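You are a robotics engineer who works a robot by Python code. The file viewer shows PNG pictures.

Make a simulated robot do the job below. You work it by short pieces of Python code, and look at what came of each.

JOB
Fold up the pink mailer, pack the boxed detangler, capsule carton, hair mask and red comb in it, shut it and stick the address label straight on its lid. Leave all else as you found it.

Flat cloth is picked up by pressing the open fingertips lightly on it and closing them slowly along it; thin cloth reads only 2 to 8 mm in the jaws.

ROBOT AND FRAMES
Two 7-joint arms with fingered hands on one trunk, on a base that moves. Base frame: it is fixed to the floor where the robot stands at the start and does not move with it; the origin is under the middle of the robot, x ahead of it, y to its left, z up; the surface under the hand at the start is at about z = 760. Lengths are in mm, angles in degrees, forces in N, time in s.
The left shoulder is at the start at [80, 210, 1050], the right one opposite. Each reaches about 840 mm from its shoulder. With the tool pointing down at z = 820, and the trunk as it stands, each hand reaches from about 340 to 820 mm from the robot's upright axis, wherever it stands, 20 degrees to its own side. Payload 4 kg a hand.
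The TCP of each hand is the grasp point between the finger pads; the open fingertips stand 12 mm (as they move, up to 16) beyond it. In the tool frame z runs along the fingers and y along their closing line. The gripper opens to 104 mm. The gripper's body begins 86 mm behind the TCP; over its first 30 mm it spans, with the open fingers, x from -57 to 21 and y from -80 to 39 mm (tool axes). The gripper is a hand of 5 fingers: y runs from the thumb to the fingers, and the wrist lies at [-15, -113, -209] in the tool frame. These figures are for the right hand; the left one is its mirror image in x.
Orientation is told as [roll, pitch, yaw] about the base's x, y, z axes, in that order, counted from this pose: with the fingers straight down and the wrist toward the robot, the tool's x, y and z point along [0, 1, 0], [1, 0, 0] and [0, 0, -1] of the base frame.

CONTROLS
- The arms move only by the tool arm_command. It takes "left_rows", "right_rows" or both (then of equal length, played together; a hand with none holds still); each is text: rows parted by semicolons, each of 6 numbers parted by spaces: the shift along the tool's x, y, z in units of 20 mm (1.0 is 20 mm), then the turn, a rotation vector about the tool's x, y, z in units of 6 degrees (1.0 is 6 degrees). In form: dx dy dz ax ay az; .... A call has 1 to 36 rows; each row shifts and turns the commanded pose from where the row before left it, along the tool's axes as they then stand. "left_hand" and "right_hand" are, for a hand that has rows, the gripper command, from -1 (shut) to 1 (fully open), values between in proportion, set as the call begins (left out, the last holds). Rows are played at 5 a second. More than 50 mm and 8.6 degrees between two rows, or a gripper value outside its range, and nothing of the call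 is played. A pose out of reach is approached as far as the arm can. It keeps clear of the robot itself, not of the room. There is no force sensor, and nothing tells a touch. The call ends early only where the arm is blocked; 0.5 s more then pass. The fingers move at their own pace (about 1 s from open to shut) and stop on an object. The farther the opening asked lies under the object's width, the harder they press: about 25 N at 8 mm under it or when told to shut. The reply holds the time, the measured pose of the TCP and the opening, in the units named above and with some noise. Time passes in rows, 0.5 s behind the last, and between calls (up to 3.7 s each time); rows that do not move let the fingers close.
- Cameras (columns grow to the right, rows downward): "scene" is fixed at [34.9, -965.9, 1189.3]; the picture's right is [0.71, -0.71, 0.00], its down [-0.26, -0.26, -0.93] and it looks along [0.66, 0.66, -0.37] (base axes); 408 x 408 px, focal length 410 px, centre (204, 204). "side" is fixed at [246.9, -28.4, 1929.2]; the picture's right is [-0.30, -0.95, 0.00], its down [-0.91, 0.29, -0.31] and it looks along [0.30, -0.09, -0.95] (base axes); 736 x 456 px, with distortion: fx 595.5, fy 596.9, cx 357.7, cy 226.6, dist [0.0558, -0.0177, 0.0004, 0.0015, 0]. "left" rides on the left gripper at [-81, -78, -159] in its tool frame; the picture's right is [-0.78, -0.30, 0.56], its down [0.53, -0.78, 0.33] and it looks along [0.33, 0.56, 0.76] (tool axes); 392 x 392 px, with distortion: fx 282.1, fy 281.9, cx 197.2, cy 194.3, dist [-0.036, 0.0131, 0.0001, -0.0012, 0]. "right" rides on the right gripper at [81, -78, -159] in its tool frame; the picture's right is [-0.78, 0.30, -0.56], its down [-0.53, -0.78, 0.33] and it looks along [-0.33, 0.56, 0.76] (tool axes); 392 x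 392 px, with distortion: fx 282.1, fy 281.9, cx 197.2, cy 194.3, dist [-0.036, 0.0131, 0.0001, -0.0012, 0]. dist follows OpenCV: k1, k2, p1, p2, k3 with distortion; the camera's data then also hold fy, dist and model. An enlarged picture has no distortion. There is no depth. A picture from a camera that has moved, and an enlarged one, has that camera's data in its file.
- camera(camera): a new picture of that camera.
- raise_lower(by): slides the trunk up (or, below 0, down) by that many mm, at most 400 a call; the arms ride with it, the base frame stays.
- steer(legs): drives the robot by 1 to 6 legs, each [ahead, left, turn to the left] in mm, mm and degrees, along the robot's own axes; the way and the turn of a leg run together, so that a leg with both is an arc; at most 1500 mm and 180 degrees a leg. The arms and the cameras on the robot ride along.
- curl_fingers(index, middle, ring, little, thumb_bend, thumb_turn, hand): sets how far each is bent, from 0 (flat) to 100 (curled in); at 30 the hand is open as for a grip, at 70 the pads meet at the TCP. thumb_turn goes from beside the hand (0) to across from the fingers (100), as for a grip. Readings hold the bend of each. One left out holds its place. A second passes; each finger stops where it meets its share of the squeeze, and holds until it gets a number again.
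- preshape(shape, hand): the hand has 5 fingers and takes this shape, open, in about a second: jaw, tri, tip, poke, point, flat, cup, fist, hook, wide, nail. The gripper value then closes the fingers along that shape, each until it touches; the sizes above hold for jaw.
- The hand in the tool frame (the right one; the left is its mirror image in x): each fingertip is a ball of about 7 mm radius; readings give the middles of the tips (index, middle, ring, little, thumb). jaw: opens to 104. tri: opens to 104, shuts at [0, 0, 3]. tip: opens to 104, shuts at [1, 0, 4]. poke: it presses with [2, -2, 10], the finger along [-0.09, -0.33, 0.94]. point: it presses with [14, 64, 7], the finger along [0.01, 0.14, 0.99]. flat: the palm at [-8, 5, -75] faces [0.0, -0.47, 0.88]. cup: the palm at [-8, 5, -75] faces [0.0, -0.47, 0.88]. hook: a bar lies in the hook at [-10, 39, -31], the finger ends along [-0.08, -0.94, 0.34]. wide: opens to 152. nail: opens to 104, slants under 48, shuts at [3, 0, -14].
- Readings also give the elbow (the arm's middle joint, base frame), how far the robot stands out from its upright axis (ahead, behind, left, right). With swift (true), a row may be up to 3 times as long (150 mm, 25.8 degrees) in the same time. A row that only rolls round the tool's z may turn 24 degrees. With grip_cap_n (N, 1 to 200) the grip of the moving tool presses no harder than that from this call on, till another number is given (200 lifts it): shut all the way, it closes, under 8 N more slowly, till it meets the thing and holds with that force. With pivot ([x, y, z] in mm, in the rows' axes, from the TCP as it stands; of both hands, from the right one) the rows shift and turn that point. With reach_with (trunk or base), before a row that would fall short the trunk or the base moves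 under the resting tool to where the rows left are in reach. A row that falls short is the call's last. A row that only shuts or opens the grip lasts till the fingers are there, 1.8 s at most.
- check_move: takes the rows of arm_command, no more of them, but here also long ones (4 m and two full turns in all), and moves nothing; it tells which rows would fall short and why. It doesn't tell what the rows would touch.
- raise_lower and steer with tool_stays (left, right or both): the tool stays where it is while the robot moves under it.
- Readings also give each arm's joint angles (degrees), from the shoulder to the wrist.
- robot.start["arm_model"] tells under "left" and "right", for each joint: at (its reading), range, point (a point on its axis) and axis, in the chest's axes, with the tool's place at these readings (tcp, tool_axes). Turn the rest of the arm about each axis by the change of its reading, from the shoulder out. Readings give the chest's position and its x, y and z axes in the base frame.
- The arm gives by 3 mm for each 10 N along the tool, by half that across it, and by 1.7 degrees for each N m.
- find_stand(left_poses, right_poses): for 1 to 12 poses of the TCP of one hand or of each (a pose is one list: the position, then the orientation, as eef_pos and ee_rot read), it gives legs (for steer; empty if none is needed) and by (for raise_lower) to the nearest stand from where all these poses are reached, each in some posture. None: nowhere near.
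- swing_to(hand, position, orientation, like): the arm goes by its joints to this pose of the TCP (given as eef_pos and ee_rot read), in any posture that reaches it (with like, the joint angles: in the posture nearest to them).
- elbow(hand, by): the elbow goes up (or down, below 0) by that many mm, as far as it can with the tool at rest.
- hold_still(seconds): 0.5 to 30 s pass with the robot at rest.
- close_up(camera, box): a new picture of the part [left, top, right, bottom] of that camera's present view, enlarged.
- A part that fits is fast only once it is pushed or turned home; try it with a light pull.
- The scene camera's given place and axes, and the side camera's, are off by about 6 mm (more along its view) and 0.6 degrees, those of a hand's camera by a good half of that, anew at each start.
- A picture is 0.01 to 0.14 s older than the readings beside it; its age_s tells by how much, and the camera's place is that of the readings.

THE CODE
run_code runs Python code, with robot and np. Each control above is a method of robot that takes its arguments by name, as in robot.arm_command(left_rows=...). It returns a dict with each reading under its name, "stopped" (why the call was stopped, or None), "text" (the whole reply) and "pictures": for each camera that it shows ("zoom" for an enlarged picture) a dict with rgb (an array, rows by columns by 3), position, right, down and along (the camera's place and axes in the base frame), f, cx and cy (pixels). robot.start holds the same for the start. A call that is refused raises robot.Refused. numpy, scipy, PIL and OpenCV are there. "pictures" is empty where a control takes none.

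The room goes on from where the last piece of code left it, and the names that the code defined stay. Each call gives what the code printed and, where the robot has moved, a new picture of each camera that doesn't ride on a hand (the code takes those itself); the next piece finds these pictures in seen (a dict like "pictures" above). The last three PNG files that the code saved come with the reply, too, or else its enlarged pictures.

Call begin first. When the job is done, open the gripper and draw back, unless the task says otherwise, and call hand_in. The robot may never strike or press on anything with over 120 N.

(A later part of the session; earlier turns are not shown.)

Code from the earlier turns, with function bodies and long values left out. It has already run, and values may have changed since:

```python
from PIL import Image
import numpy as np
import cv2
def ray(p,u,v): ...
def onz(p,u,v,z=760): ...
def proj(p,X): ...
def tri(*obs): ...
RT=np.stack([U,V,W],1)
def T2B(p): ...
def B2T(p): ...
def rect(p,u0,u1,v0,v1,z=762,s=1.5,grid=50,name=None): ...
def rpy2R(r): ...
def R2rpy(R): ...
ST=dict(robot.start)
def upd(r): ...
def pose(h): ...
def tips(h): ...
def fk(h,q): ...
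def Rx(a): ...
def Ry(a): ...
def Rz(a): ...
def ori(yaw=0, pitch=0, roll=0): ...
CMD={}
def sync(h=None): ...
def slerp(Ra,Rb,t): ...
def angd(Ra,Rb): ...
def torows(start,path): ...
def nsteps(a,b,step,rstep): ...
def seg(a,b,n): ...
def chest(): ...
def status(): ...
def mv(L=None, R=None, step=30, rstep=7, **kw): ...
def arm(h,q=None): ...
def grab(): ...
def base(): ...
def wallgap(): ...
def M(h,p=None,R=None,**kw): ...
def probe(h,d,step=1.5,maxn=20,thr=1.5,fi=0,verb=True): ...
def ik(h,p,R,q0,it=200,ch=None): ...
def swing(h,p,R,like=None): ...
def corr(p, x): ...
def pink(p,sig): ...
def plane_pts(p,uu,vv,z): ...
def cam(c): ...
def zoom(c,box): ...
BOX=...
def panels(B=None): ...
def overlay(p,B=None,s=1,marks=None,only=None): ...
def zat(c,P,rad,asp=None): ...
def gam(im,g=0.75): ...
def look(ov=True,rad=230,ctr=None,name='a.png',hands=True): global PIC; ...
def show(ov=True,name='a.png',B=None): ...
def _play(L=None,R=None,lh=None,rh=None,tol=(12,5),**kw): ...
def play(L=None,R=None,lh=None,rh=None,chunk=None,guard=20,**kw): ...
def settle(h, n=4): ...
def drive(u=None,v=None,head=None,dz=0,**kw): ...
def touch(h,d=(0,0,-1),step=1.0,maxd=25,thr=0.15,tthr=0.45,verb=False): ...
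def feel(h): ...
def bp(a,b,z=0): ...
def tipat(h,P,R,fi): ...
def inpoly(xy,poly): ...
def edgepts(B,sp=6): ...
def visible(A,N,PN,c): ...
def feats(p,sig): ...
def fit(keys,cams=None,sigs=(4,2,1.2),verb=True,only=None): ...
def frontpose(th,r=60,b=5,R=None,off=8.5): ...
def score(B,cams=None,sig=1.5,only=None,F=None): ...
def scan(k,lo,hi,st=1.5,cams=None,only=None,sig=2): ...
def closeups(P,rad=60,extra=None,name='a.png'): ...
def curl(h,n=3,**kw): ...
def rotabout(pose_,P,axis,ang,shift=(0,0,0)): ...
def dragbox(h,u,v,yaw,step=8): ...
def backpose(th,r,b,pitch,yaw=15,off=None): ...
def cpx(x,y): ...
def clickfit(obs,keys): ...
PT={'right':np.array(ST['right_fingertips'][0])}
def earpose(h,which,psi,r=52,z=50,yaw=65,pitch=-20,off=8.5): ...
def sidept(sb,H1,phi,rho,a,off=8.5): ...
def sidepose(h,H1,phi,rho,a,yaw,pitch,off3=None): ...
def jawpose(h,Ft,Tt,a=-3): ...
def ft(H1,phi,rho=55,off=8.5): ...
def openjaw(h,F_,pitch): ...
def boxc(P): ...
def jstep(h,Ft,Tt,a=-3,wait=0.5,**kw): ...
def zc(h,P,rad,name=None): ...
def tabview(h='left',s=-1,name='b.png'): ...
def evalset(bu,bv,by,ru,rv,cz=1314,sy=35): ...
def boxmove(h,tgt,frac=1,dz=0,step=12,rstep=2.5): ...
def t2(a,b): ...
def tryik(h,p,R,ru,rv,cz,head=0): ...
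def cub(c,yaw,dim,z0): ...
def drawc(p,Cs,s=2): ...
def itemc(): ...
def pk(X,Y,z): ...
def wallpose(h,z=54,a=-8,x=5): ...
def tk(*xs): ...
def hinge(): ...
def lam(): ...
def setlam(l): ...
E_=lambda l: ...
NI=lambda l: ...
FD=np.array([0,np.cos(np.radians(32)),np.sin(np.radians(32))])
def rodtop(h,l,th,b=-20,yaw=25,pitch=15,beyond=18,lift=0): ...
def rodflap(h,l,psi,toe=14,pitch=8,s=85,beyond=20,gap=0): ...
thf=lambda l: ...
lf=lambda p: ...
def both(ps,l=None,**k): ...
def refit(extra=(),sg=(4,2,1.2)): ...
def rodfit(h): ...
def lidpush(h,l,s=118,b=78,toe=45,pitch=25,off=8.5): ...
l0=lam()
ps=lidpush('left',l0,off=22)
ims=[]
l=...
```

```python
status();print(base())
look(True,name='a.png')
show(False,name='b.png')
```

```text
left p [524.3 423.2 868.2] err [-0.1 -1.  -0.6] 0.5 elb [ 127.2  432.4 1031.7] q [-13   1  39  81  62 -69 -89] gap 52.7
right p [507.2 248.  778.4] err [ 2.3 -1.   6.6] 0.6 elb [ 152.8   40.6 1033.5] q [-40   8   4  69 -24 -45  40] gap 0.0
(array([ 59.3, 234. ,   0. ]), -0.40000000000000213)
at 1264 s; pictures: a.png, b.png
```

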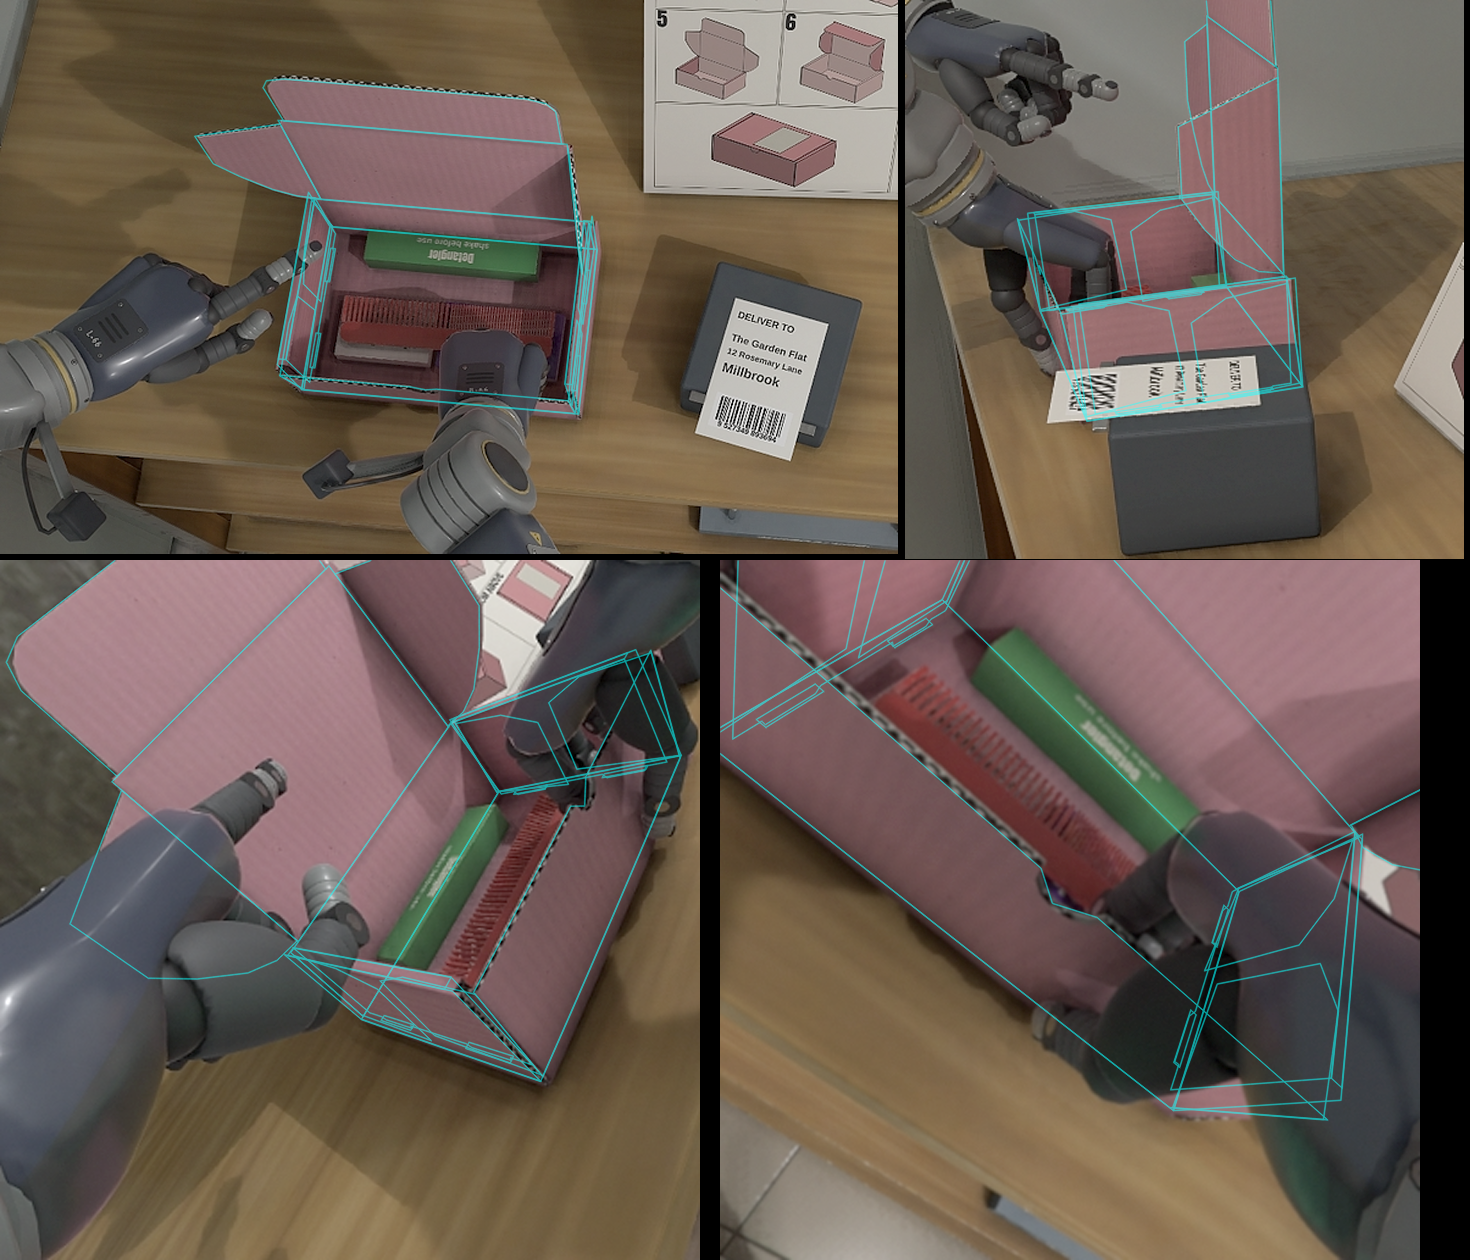

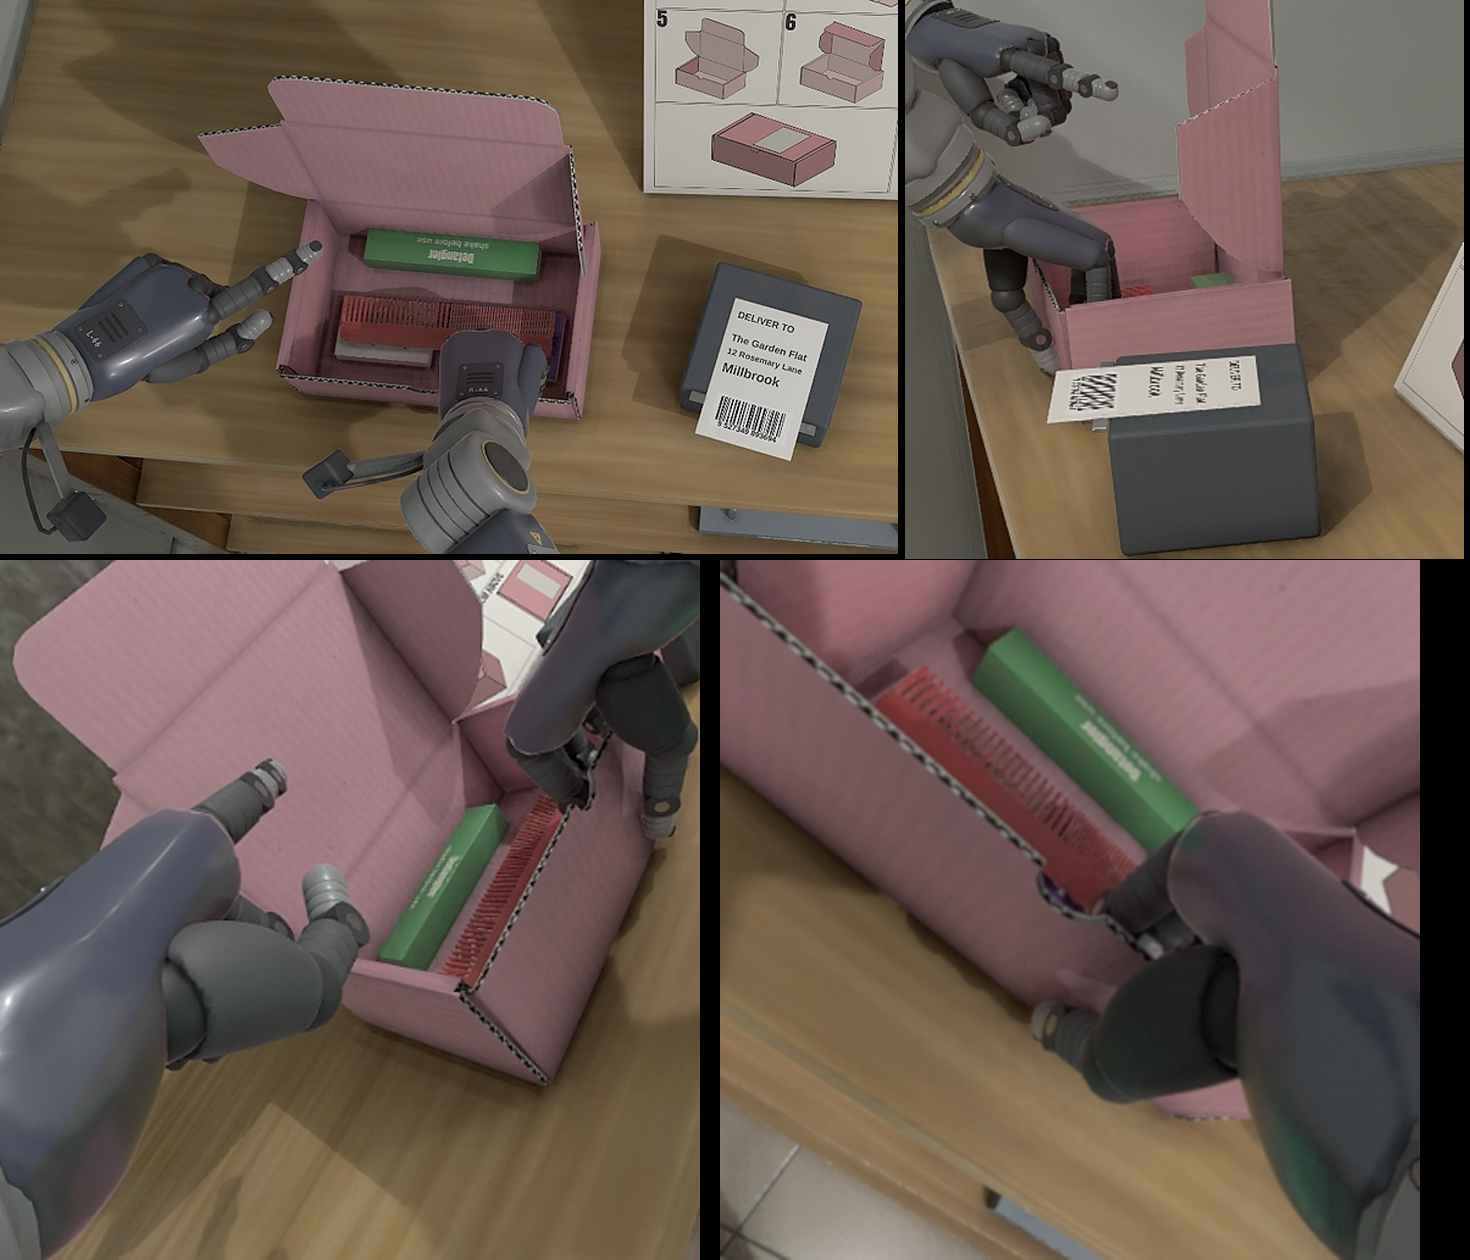

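```python
np.set_printoptions(precision=1,suppress=True)
print(np.array([boxc(p) for p in panels(BOX)['lidL']]))
print(ST['left_fingertips'],FD)
tg=rodflap('left',lam(),3,toe=32,pitch=15,s=76,beyond=22,gap=16)
print(tg[0],[boxc(tg[0]+tg[1]@np.array(f)) for f in ST['left_fingertips']])
b,hd=base()
print(tryik('left',tg[0],tg[1],b[0],b[1],ST['chest position'][2]))
mid=tipat('left',bp(0,225,165),tg[1],PT['left'])
M('left',*mid,step=20,rstep=5);print(wallgap())
M('left',*tg,step=15);print(wallgap());status()
look(True,ctr=bp(40,80,110),rad=200)
```

```text
[[ 67.4 104.5  80.6]
 [ 66.6 122.5  84.7]
 [ 66.1 139.5  95.7]
 [ 65.9 159.4 118.7]
 [ 66.  173.9 140.7]
 [ 67.9 173.9 187.7]
 [ 72.5 104.5 212.5]]
[[-12.6, 97.5, -27.4], [10.4, -7.3, -56.7], [25.1, -9.9, -62.7], [37.1, -9.9, -66.6], [-17.8, 31.1, -25.9]] [0.  0.8 0.5]
[596.6 529.1 860.7] [array([ 85.7, 185.6, 152.1]), array([  5.6, 262.8, 153.3]), array([  9.9, 277.4, 158.4]), array([ 15.4, 288.1, 162.2]), array([ 28.9, 215. , 133.5])]
([44, 19, -21, 67, 55, -60, -72], np.float64(0.0))
WALL GUARD 7.143134894329933 at 6 of 8
Traceback (most recent call last):
  File "code166", line 9, in <module>
    M('left',*mid,step=20,rstep=5);print(wallgap())
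    ~^^^^^^^^^^^^^^^^^^^^^^^^^^^^^
  File "code14", line 4, in M
    return mv(L=(p,R),**kw) if h=='left' else mv(R=(p,R),**kw)
           ~~^^^^^^^^^^^^^^
  File "code9", line 56, in mv
    return play(L=seg(CMD['left'],T['left'],n) if 'left' in T else None,R=seg(CMD['right'],T['right'],n) if 'right' in T else None,**kw)
  File "code20", line 98, in play
    print('WALL GUARD',wallgap(),'at',i,'of',n);raise RuntimeError('wall')
                                                ^^^^^^^^^^^^^^^^^^^^^^^^^^
RuntimeError: wall
at 1268 s; pictures: scene, side
```

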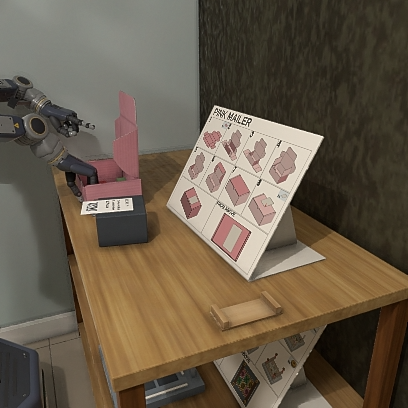

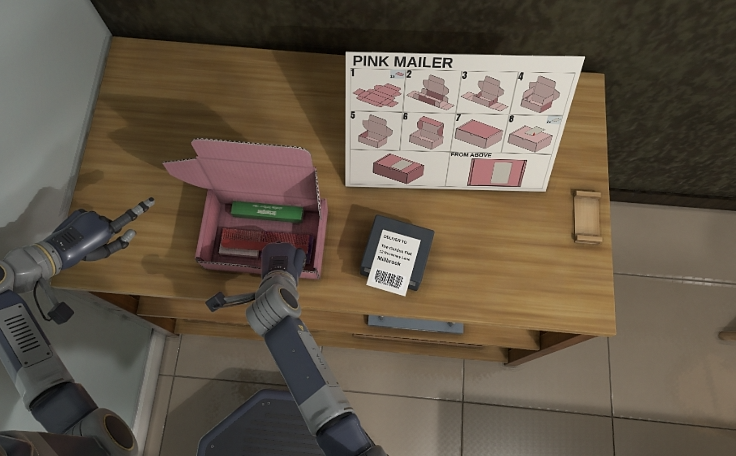

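```python
status();print(boxc(tips('left')[0]),wallgap())
tg=rodflap('left',lam(),3,toe=28,pitch=15,s=76,beyond=22,gap=9)
mid=tipat('left',bp(45,190,158),tg[1],PT['left'])
M('left',*mid,step=12,rstep=3,guard=5);print(wallgap())
M('left',*tg,step=10,guard=5);print(wallgap());status()
look(True,ctr=bp(40,80,110),rad=200)
```

```text
left p [513.6 530.5 874.4] err [-1.2 -0.2 -0.1] 0.2 elb [ 165.5  433.5 1033.3] q [ -1   8  46  82  49 -79 -86] gap 52.7
right p [507.2 248.4 778.1] err [ 2.3 -0.6  6.3] 0.6 elb [ 152.8   40.6 1033.5] q [-40   8   4  69 -24 -45  40] gap 0.0
[ -2.7 185.8 169.7] 7.143134894329933
32.04506221173904
40.06309134924777
left p [593.4 518.6 861.4] err [-0.3  0.   0.7] 0.2 elb [ 214.6  421.8 1045. ] q [ -5  18  44  72  39 -66 -78] gap 52.7
right p [506.3 249.5 777.5] err [1.4 0.5 5.7] 0.6 elb [ 152.8   40.6 1033.5] q [-40   8   4  69 -24 -45  40] gap 0.0
at 1274 s; pictures: scene, side, a.png
```

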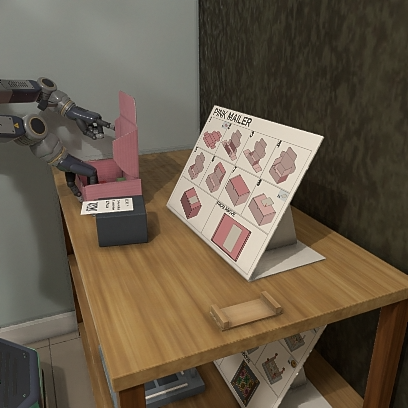

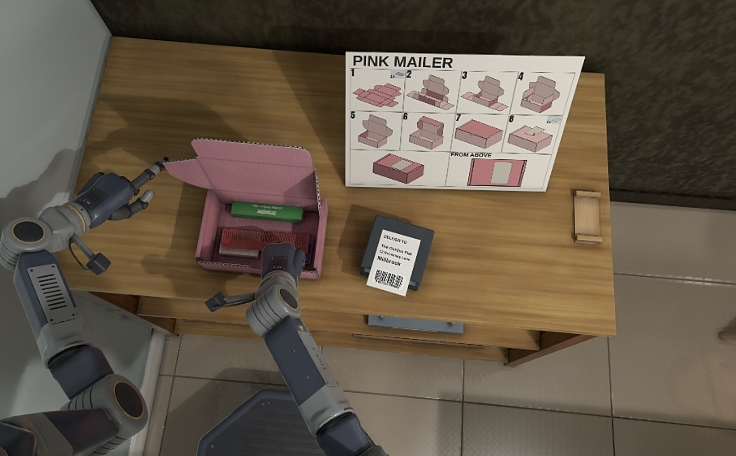

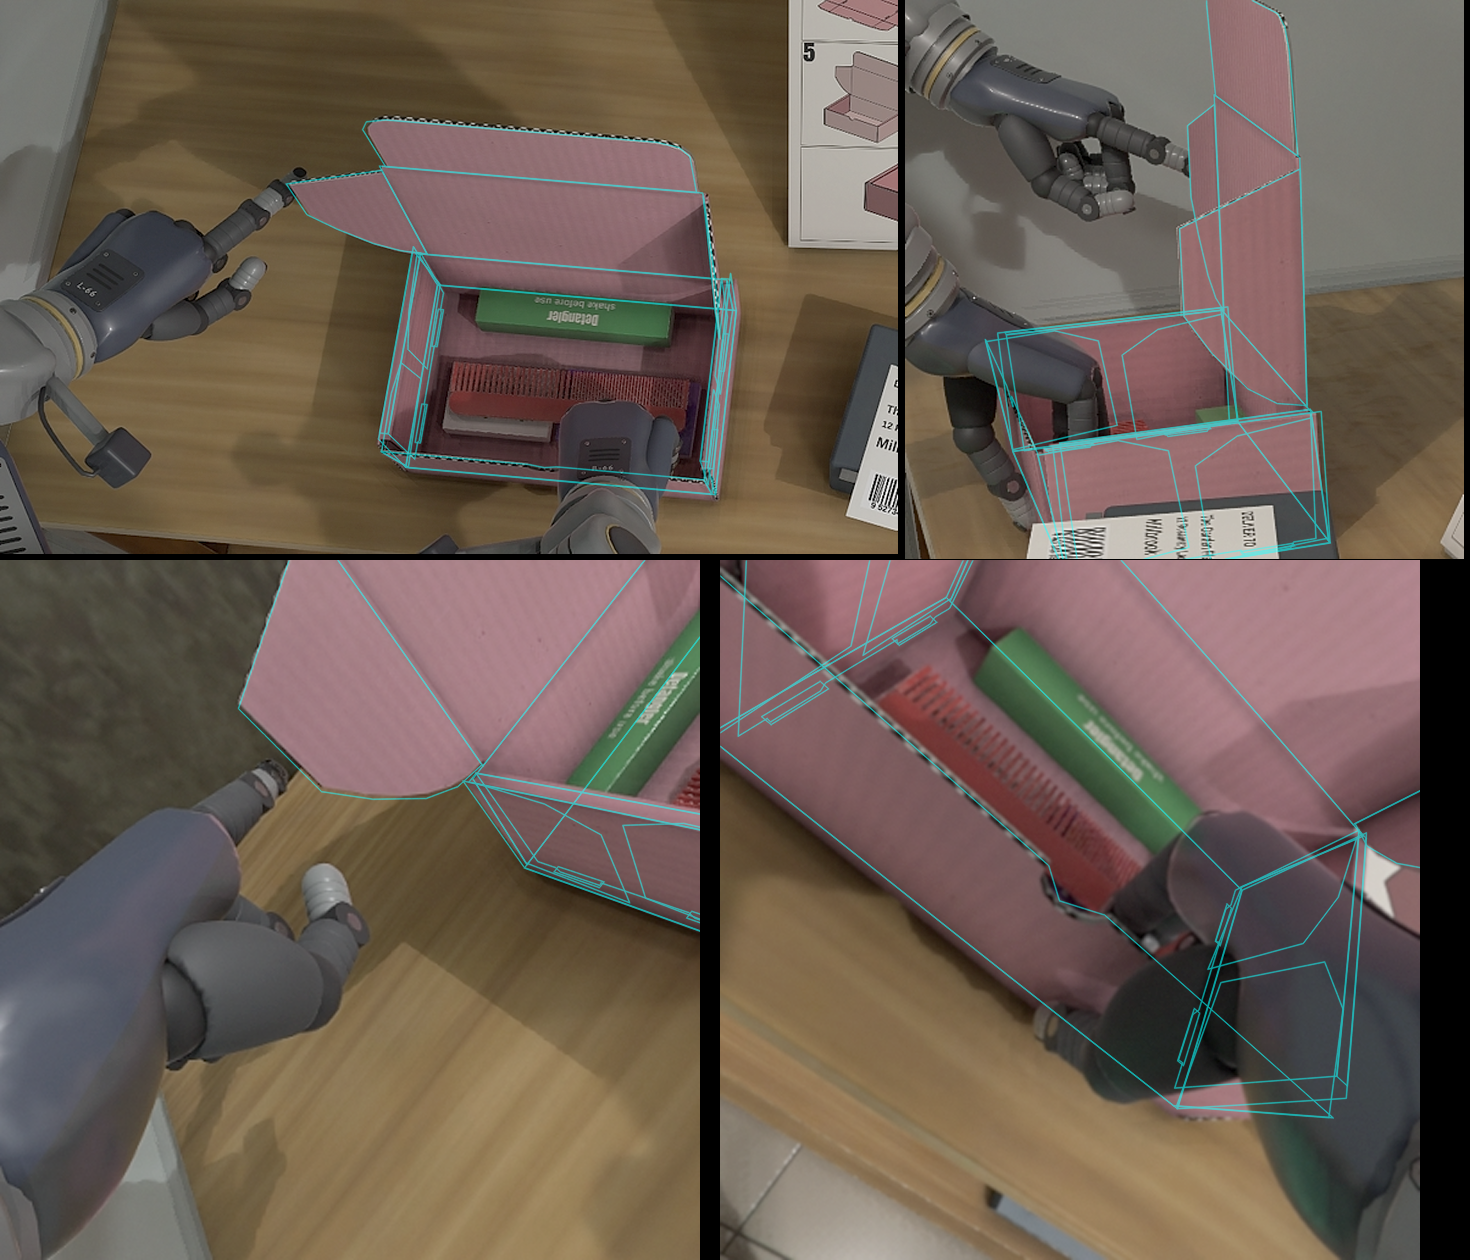

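```python
l0=lam()
def flapgo(h,seq):
    P=[];prev=None
    for k in seq:
        P.append(rodflap(h,k[0],k[1],toe=k[2],pitch=15,s=76,beyond=k[3],gap=k[4]))
    for t in P: M(h,*t,step=4,rstep=2.5)
flapgo('left',[(l0,3,28,24,1),(l0-2,10,28,24,-1),(l0-5,20,28,24,-2),(l0-8,30,26,24,-2),(l0-10,40,24,24,-2)])
print(feel('left'),ST['left_fingertips'][0],wallgap())
setlam(l0-12);BOX['lidL']=38
look(False,ctr=bp(40,80,110),rad=200);refit();show(True)
```

```text
left dp [-0.3  1.3  0. ] drot [-0.08, -0.18, 0.15] [-15.0, 103.4, -33.1] 81.50241095956335
{'lid': -3.3, 'lidL': 48.0, 'lidR': 80.0, 'tuck': 3.1, 'B': 93.3, 'u': 580.4, 'v': 283.8, 'yaw': -1.3, 'F': 84.9} score 945
lam 90.0
right [-70.5 -28.4  12.3] [6.9, 4.1, 4.2]
left [ 33.1 155.8 152.1] [-15.0, 103.4, -33.1]
at 1289 s; pictures: scene, side, a.png
```

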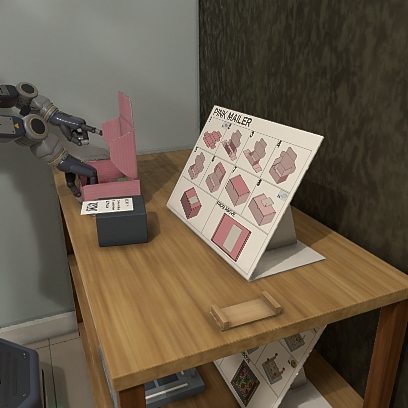

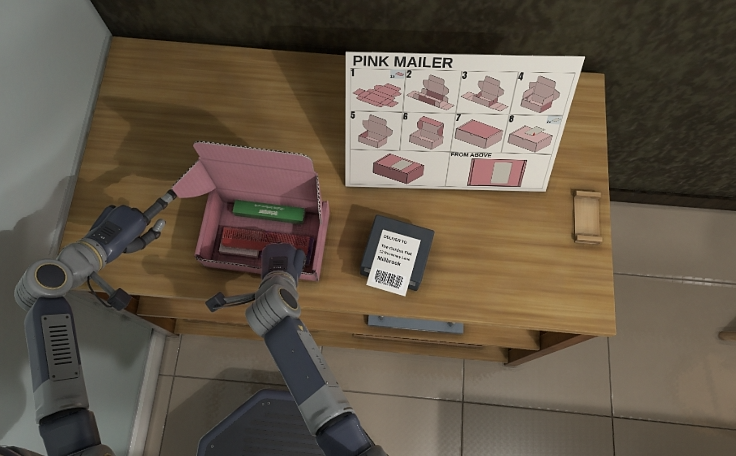

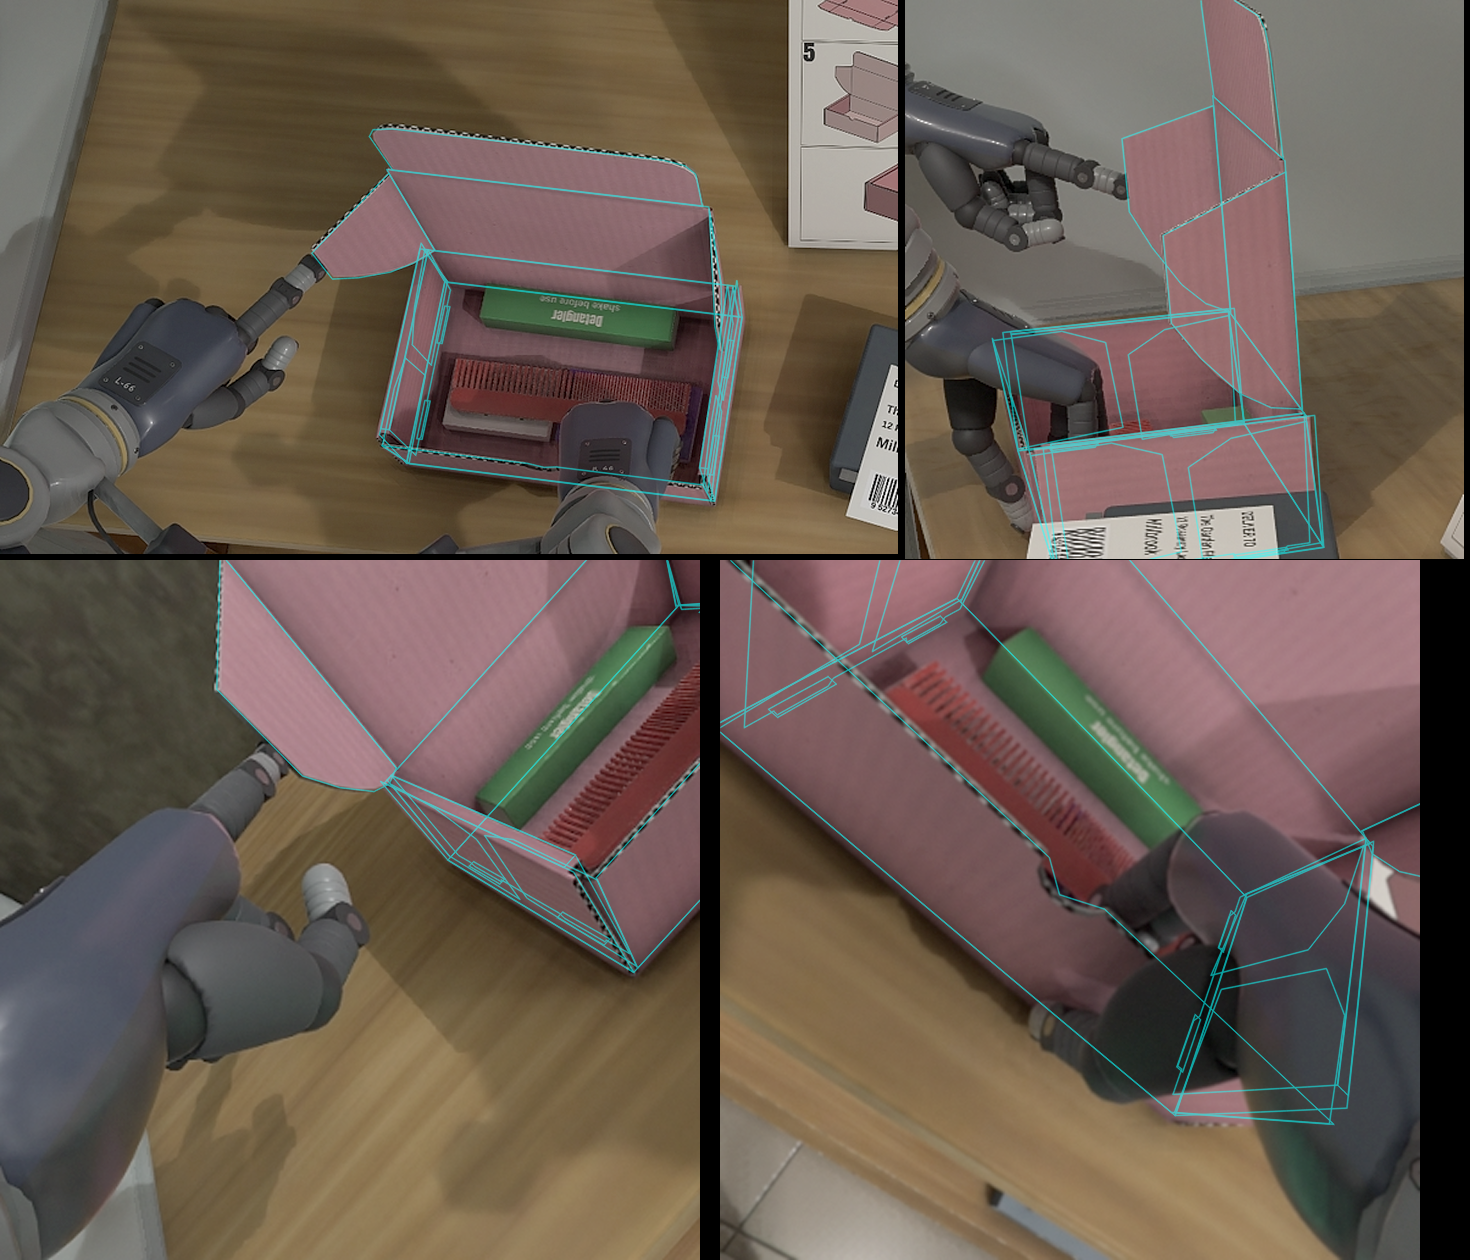

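```python
PT['left']=np.array(ST['left_fingertips'][0])
def facepush(h,l,psi,r=52,s=74,toe=25,pitch=15,off=8.5):
    sb=1 if h=='left' else -1;t=np.radians(psi)
    n=r*np.sin(t)-off*np.cos(t);b=104.5+r*np.cos(t)+off*np.sin(t)
    q=hinge()+s*E_(l)+n*NI(l)
    return tipat(h,bp(q[0],sb*b,q[1]),ori(BOX['yaw']-sb*toe,pitch),PT[h])
for psi,r,off,toe in [(55,56,12,24),(65,53,9.5,24),(75,52,8.5,24),(85,52,8.5,26),(95,52,8.5,28)]:
    M('left',*facepush('left',90,psi,r=r,off=off,toe=toe),step=4,rstep=2.5)
print(feel('left'),ST['left_fingertips'][0],wallgap())
BOX['lidL']=95
look(False,ctr=bp(40,40,110),rad=200);refit();show(True)
```

```text
left dp [ 0.4 -1.6  1.6] drot [-0.01, -0.22, 0.29] [-17.5, 94.8, -23.7] 106.02679098165277
{'lid': 0.5, 'lidL': 92.0, 'lidR': 80.8, 'tuck': 3.5, 'B': 92.7, 'u': 578.7, 'v': 283.2, 'yaw': -1.7, 'F': 85.8} score 1005
lam 86.7
right [-68.4 -27.6  12.3] [6.9, 4.1, 4.2]
left [ 10.5 108.5 144.2] [-17.5, 94.8, -23.7]
at 1296 s; pictures: scene, side, a.png
```

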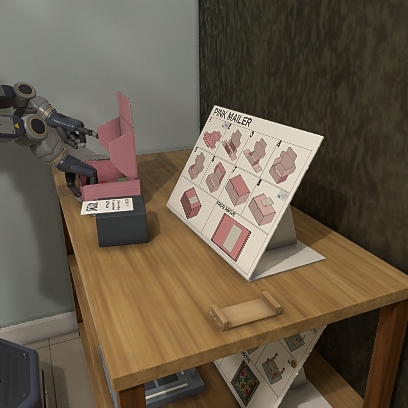

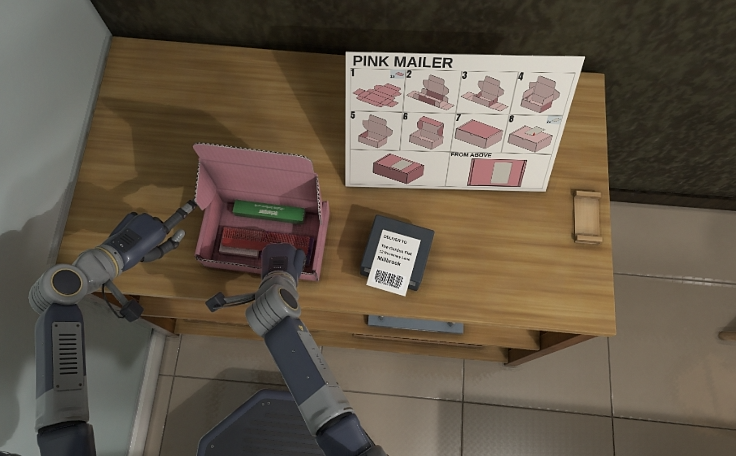

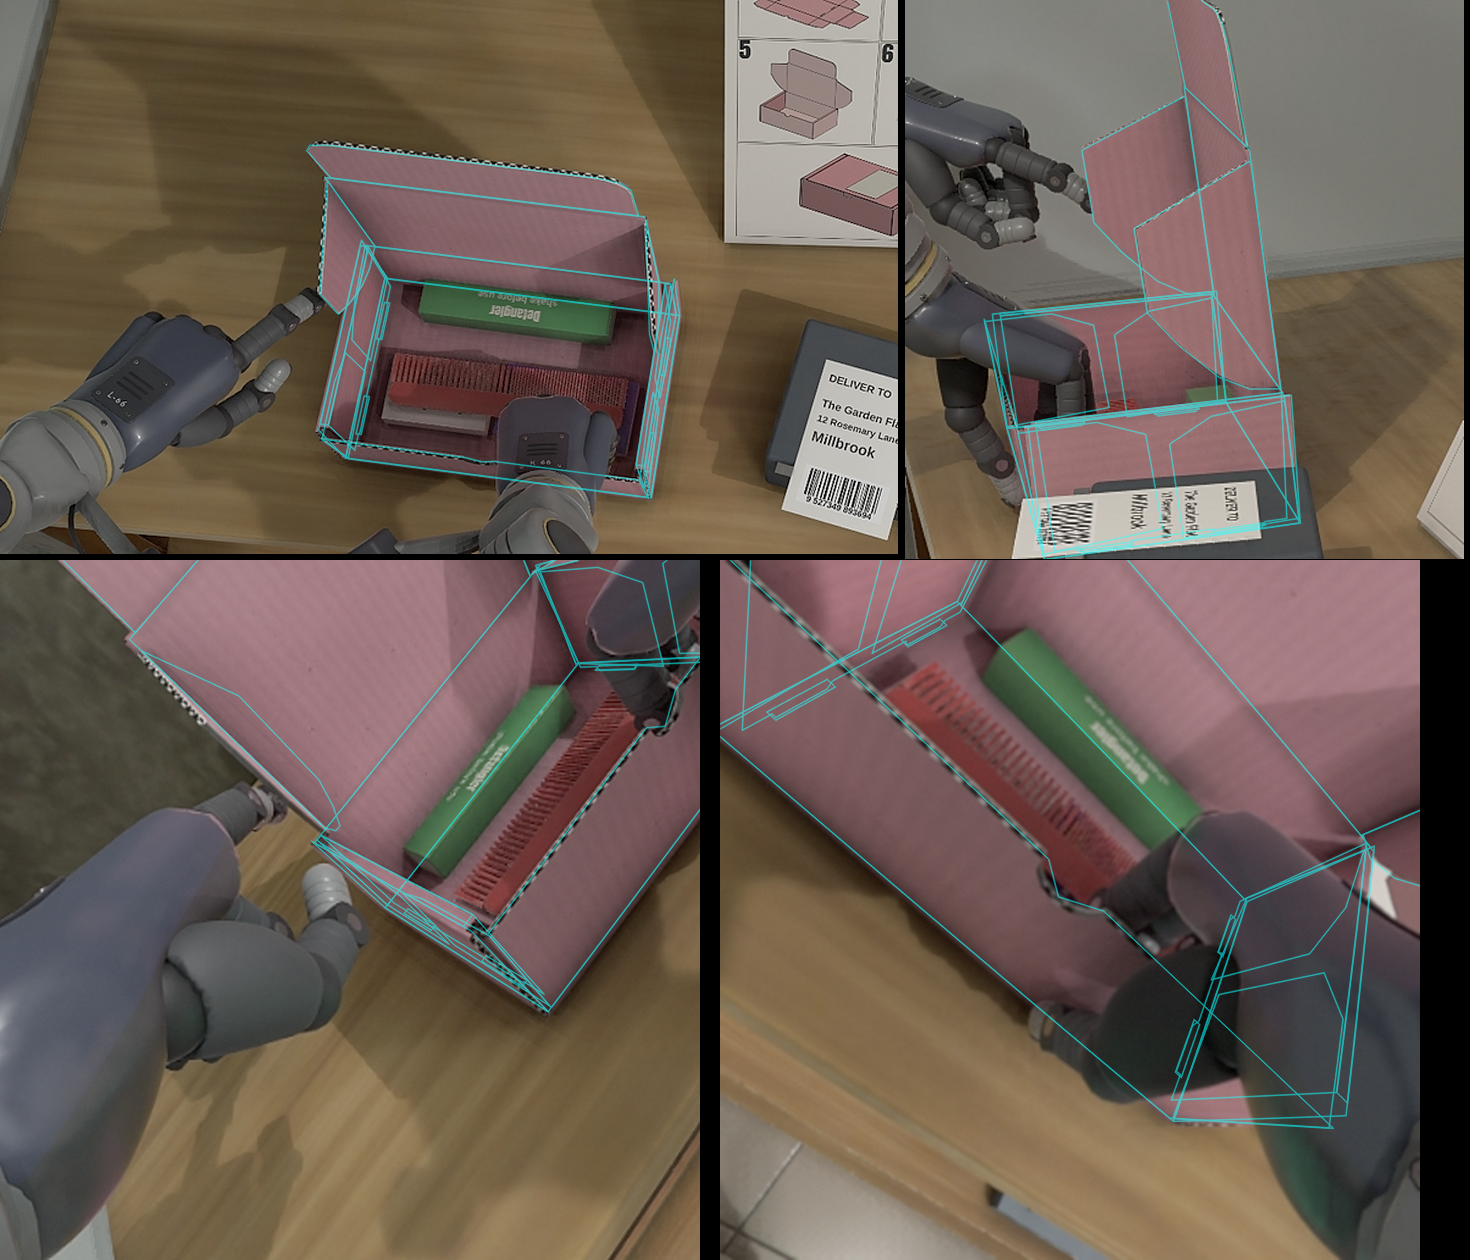

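```python
PT['left']=np.array([-15,97,-26.])
for psi,toe in [(100,30),(110,33),(118,36),(124,38)]:
    M('left',*facepush('left',88,psi,r=54,off=8.5,toe=toe,s=76),step=4,rstep=2.5)
print(feel('left'),ST['left_fingertips'][0],wallgap())
BOX['lidL']=122
look(False,ctr=bp(40,40,110),rad=200);refit();show(True,name='b.png')
for psi,toe in [(110,36),(95,32),(80,28),(68,26)]:
    M('left',*facepush('left',88,psi,r=54,off=9.5,toe=toe,s=76),step=6,rstep=2.5)
upd(robot.hold_still(seconds=1))
BOX['lidL']=84
look(False,ctr=bp(40,40,110),rad=200);scan('lidL',60,110);refit();show(True)
```

```text
left dp [-0.3  0.9  0.6] drot [-0.21, 0.05, 0.22] [-12.8, 91.8, -19.6] 100.37001934422051
{'lid': -5.3, 'lidL': 122.4, 'lidR': 79.3, 'tuck': 4.2, 'B': 92.5, 'u': 578.7, 'v': 284.7, 'yaw': -1.4, 'F': 86.7} score 1079
lam 92.8
right [-69.  -31.6  13. ] [4.9, 3.6, 4.0]
left [ 15.7  84.8 147.2] [-12.8, 91.8, -19.6]
lidL [(88.5, 104), (78.0, 82), (64.5, 51)]
{'lid': -2.7, 'lidL': 86.7, 'lidR': 79.8, 'tuck': 3.0, 'B': 92.9, 'u': 579.8, 'v': 283.9, 'yaw': -1.4, 'F': 86.1} score 978
lam 89.8
right [-70.3 -30.9  13. ] [4.9, 3.6, 4.0]
left [ 20.6 137.1 153. ] [-12.3, 96.6, -24.3]
at 1308 s; pictures: scene, side, b.png, a.png
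```

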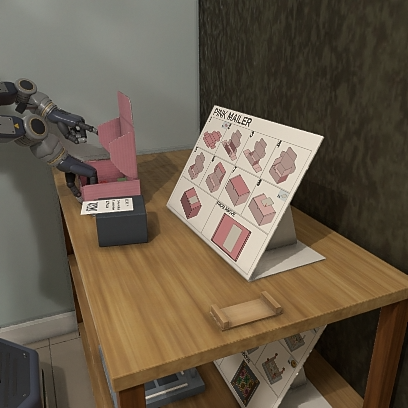

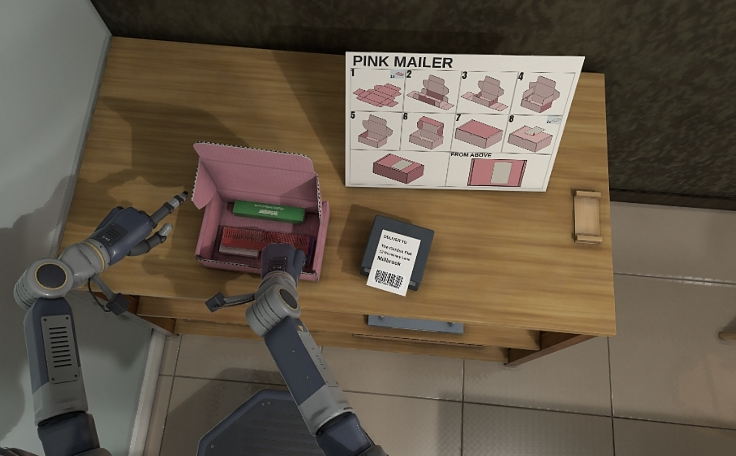

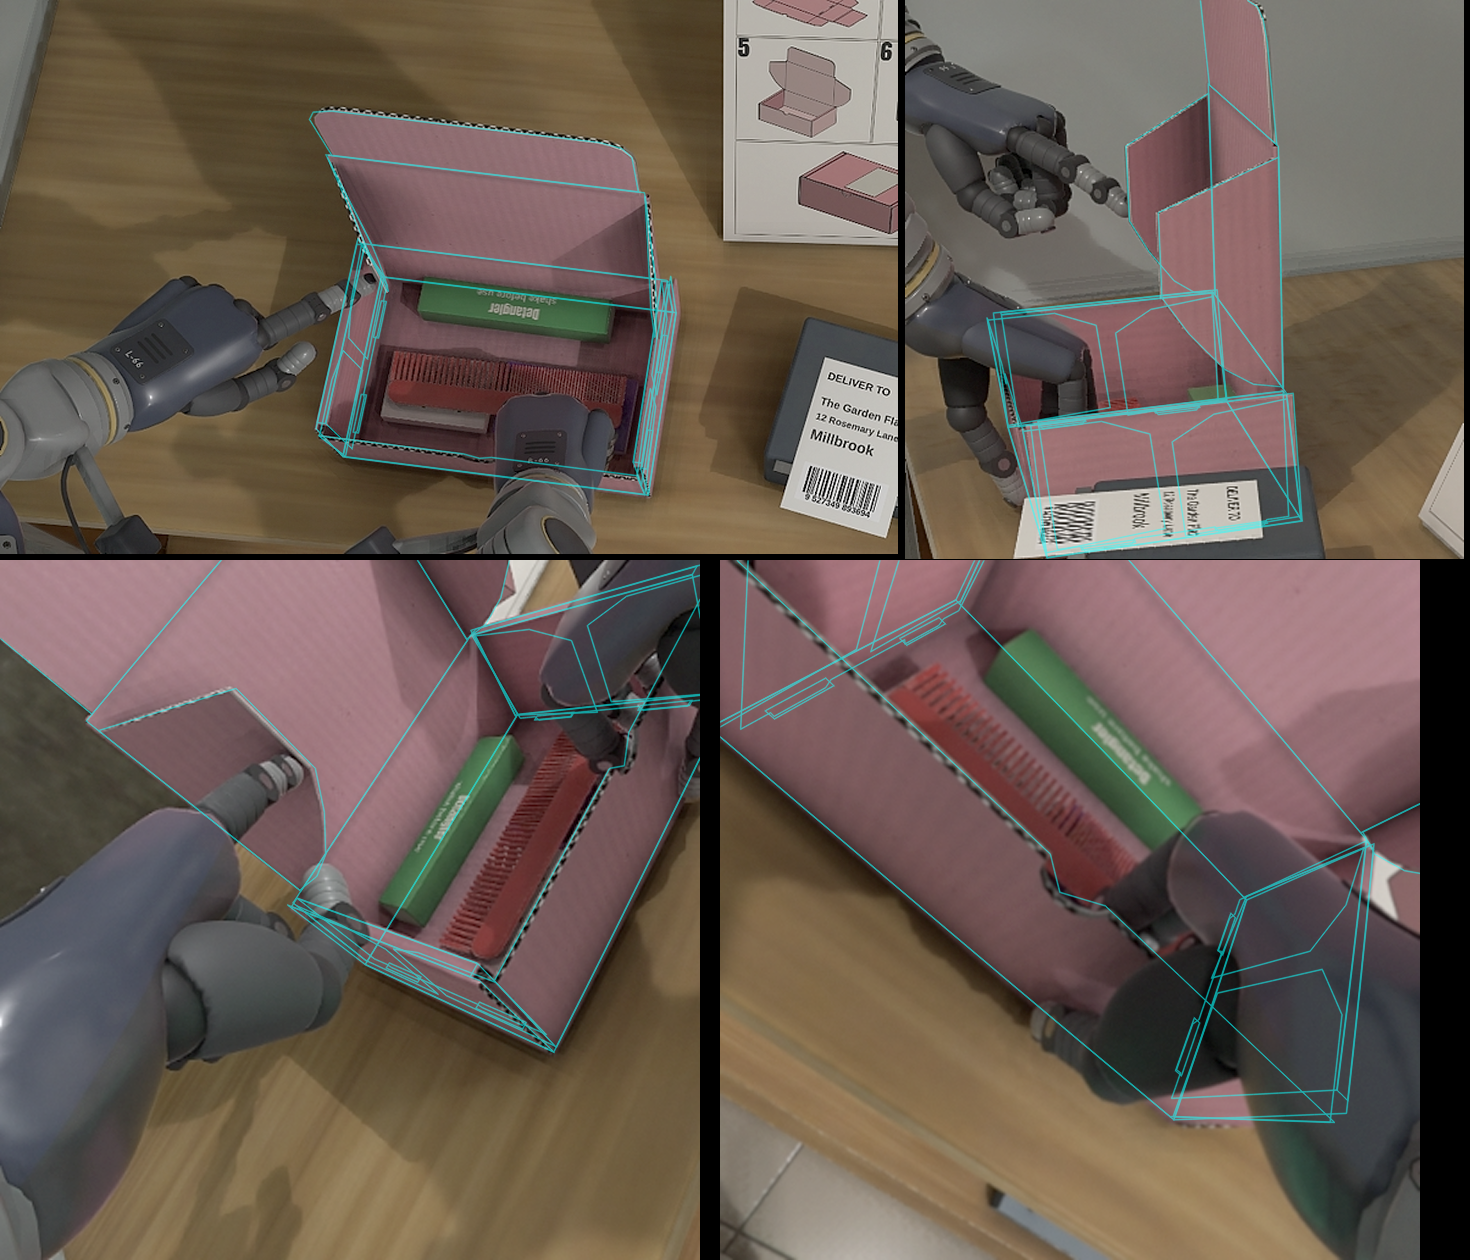

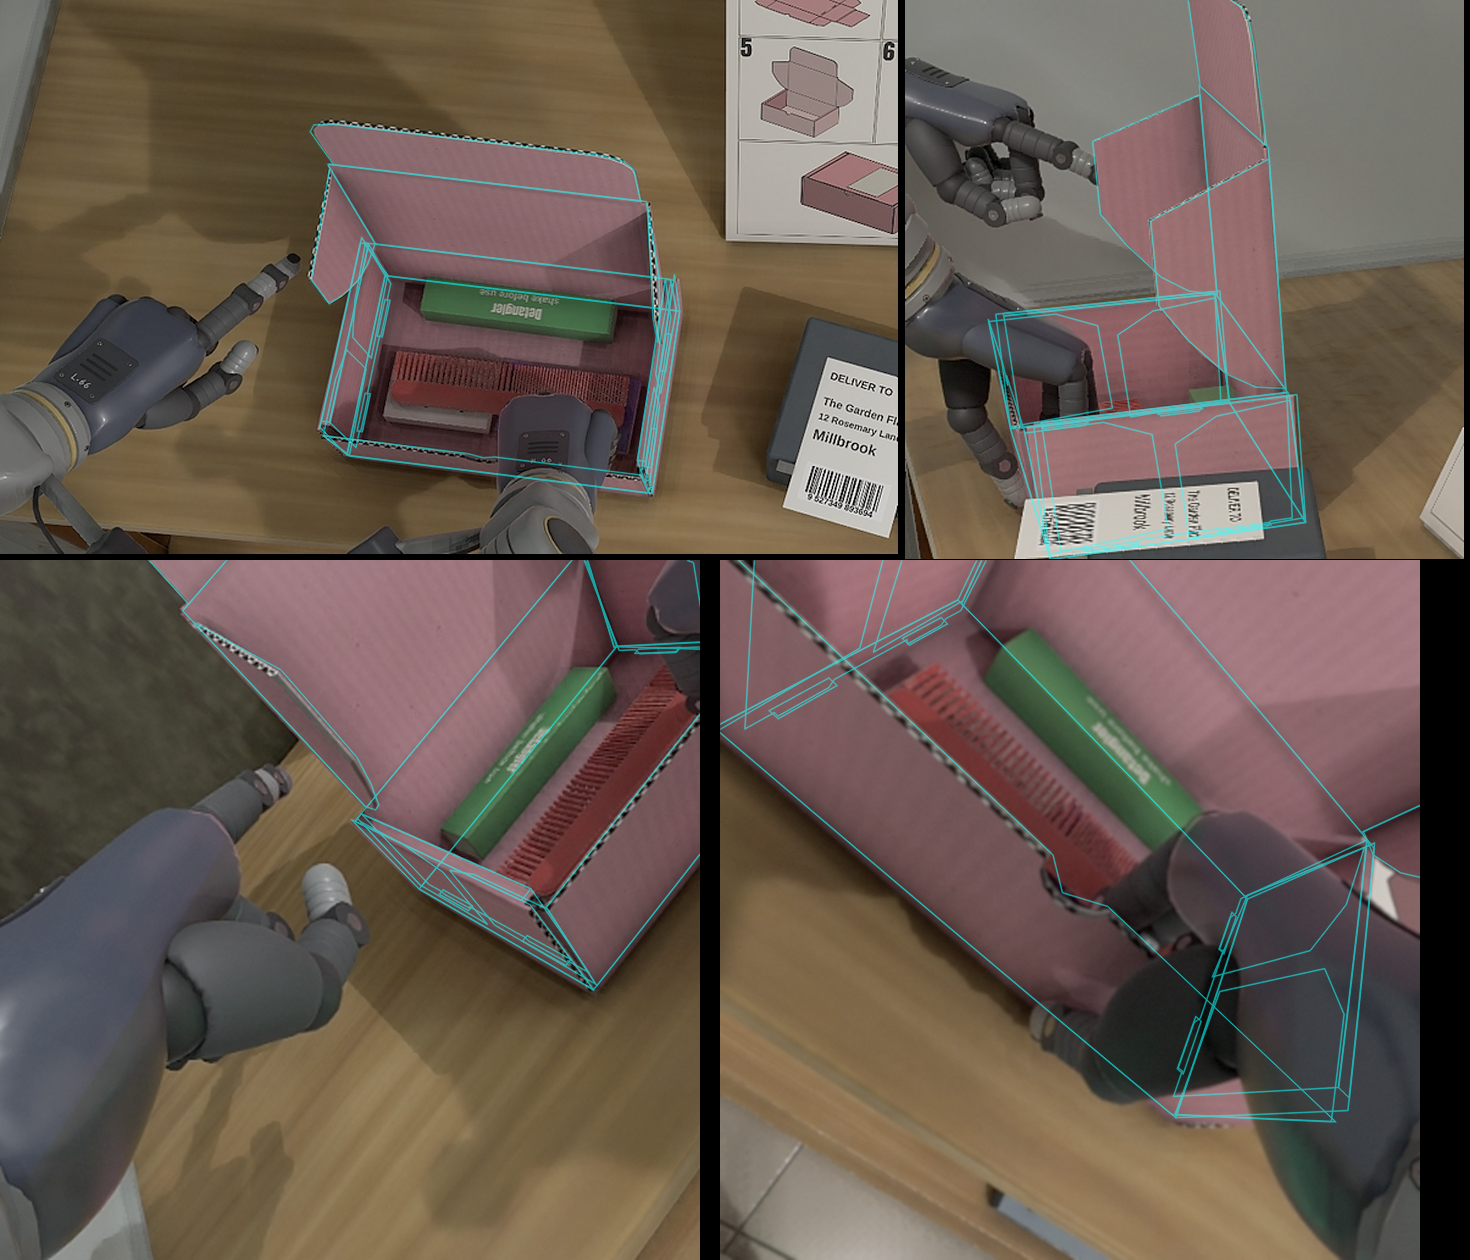

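```python
p,R=CMD['right'];print(R2rpy(RT@R),feel('right'))
M('right',p+[0,0,6.0],step=2)
print(feel('right'))
M('right',CMD['right'][0]+[0,0,0.5],rh=-0.72);upd(robot.hold_still(seconds=1.0))
print(ST['right_finger_gap'],np.array([boxc(t) for t in tips('right')]),feel('right'))
M('right',CMD['right'][0]+[-2,0,25],step=5)
look(False,ctr=bp(0,0,80),rad=200);refit();show(True)
print(np.array([boxc(t) for t in tips('right')]))
```

```text
[  0.    0.  -14.1] right dp [1.1 0.3 5.4] drot [0.47, -0.44, -0.09]
right dp [ 0.3 -1.5 -0.1] drot [0.13, -0.18, 0.01]
15.7 [[-61.2 -29.9  14.5]
 [-58.7 -47.1  14.1]
 [-55.3 -62.9  17.9]
 [-50.  -76.9  31.1]
 [-89.9 -41.2  14.7]] right dp [ 0.1 -1.4 -0.1] drot [0.03, -0.2, 0.01]
{'lid': -2.5, 'lidL': 86.8, 'lidR': 79.5, 'tuck': 2.6, 'B': 93.2, 'u': 579.1, 'v': 282.7, 'yaw': -1.2, 'F': 85.2} score 1001
lam 89.4
right [-62.9 -28.   40.3] [5.9, 14.0, 3.4]
left [ 21.6 136.6 150.9] [-12.3, 96.6, -24.3]
[[-62.9 -28.   40.3]
 [-59.1 -44.2  39.9]
 [-57.1 -61.   43.7]
 [-51.8 -75.   56.8]
 [-91.6 -39.2  40.6]]
at 1313 s; pictures: scene, side, a.png
```

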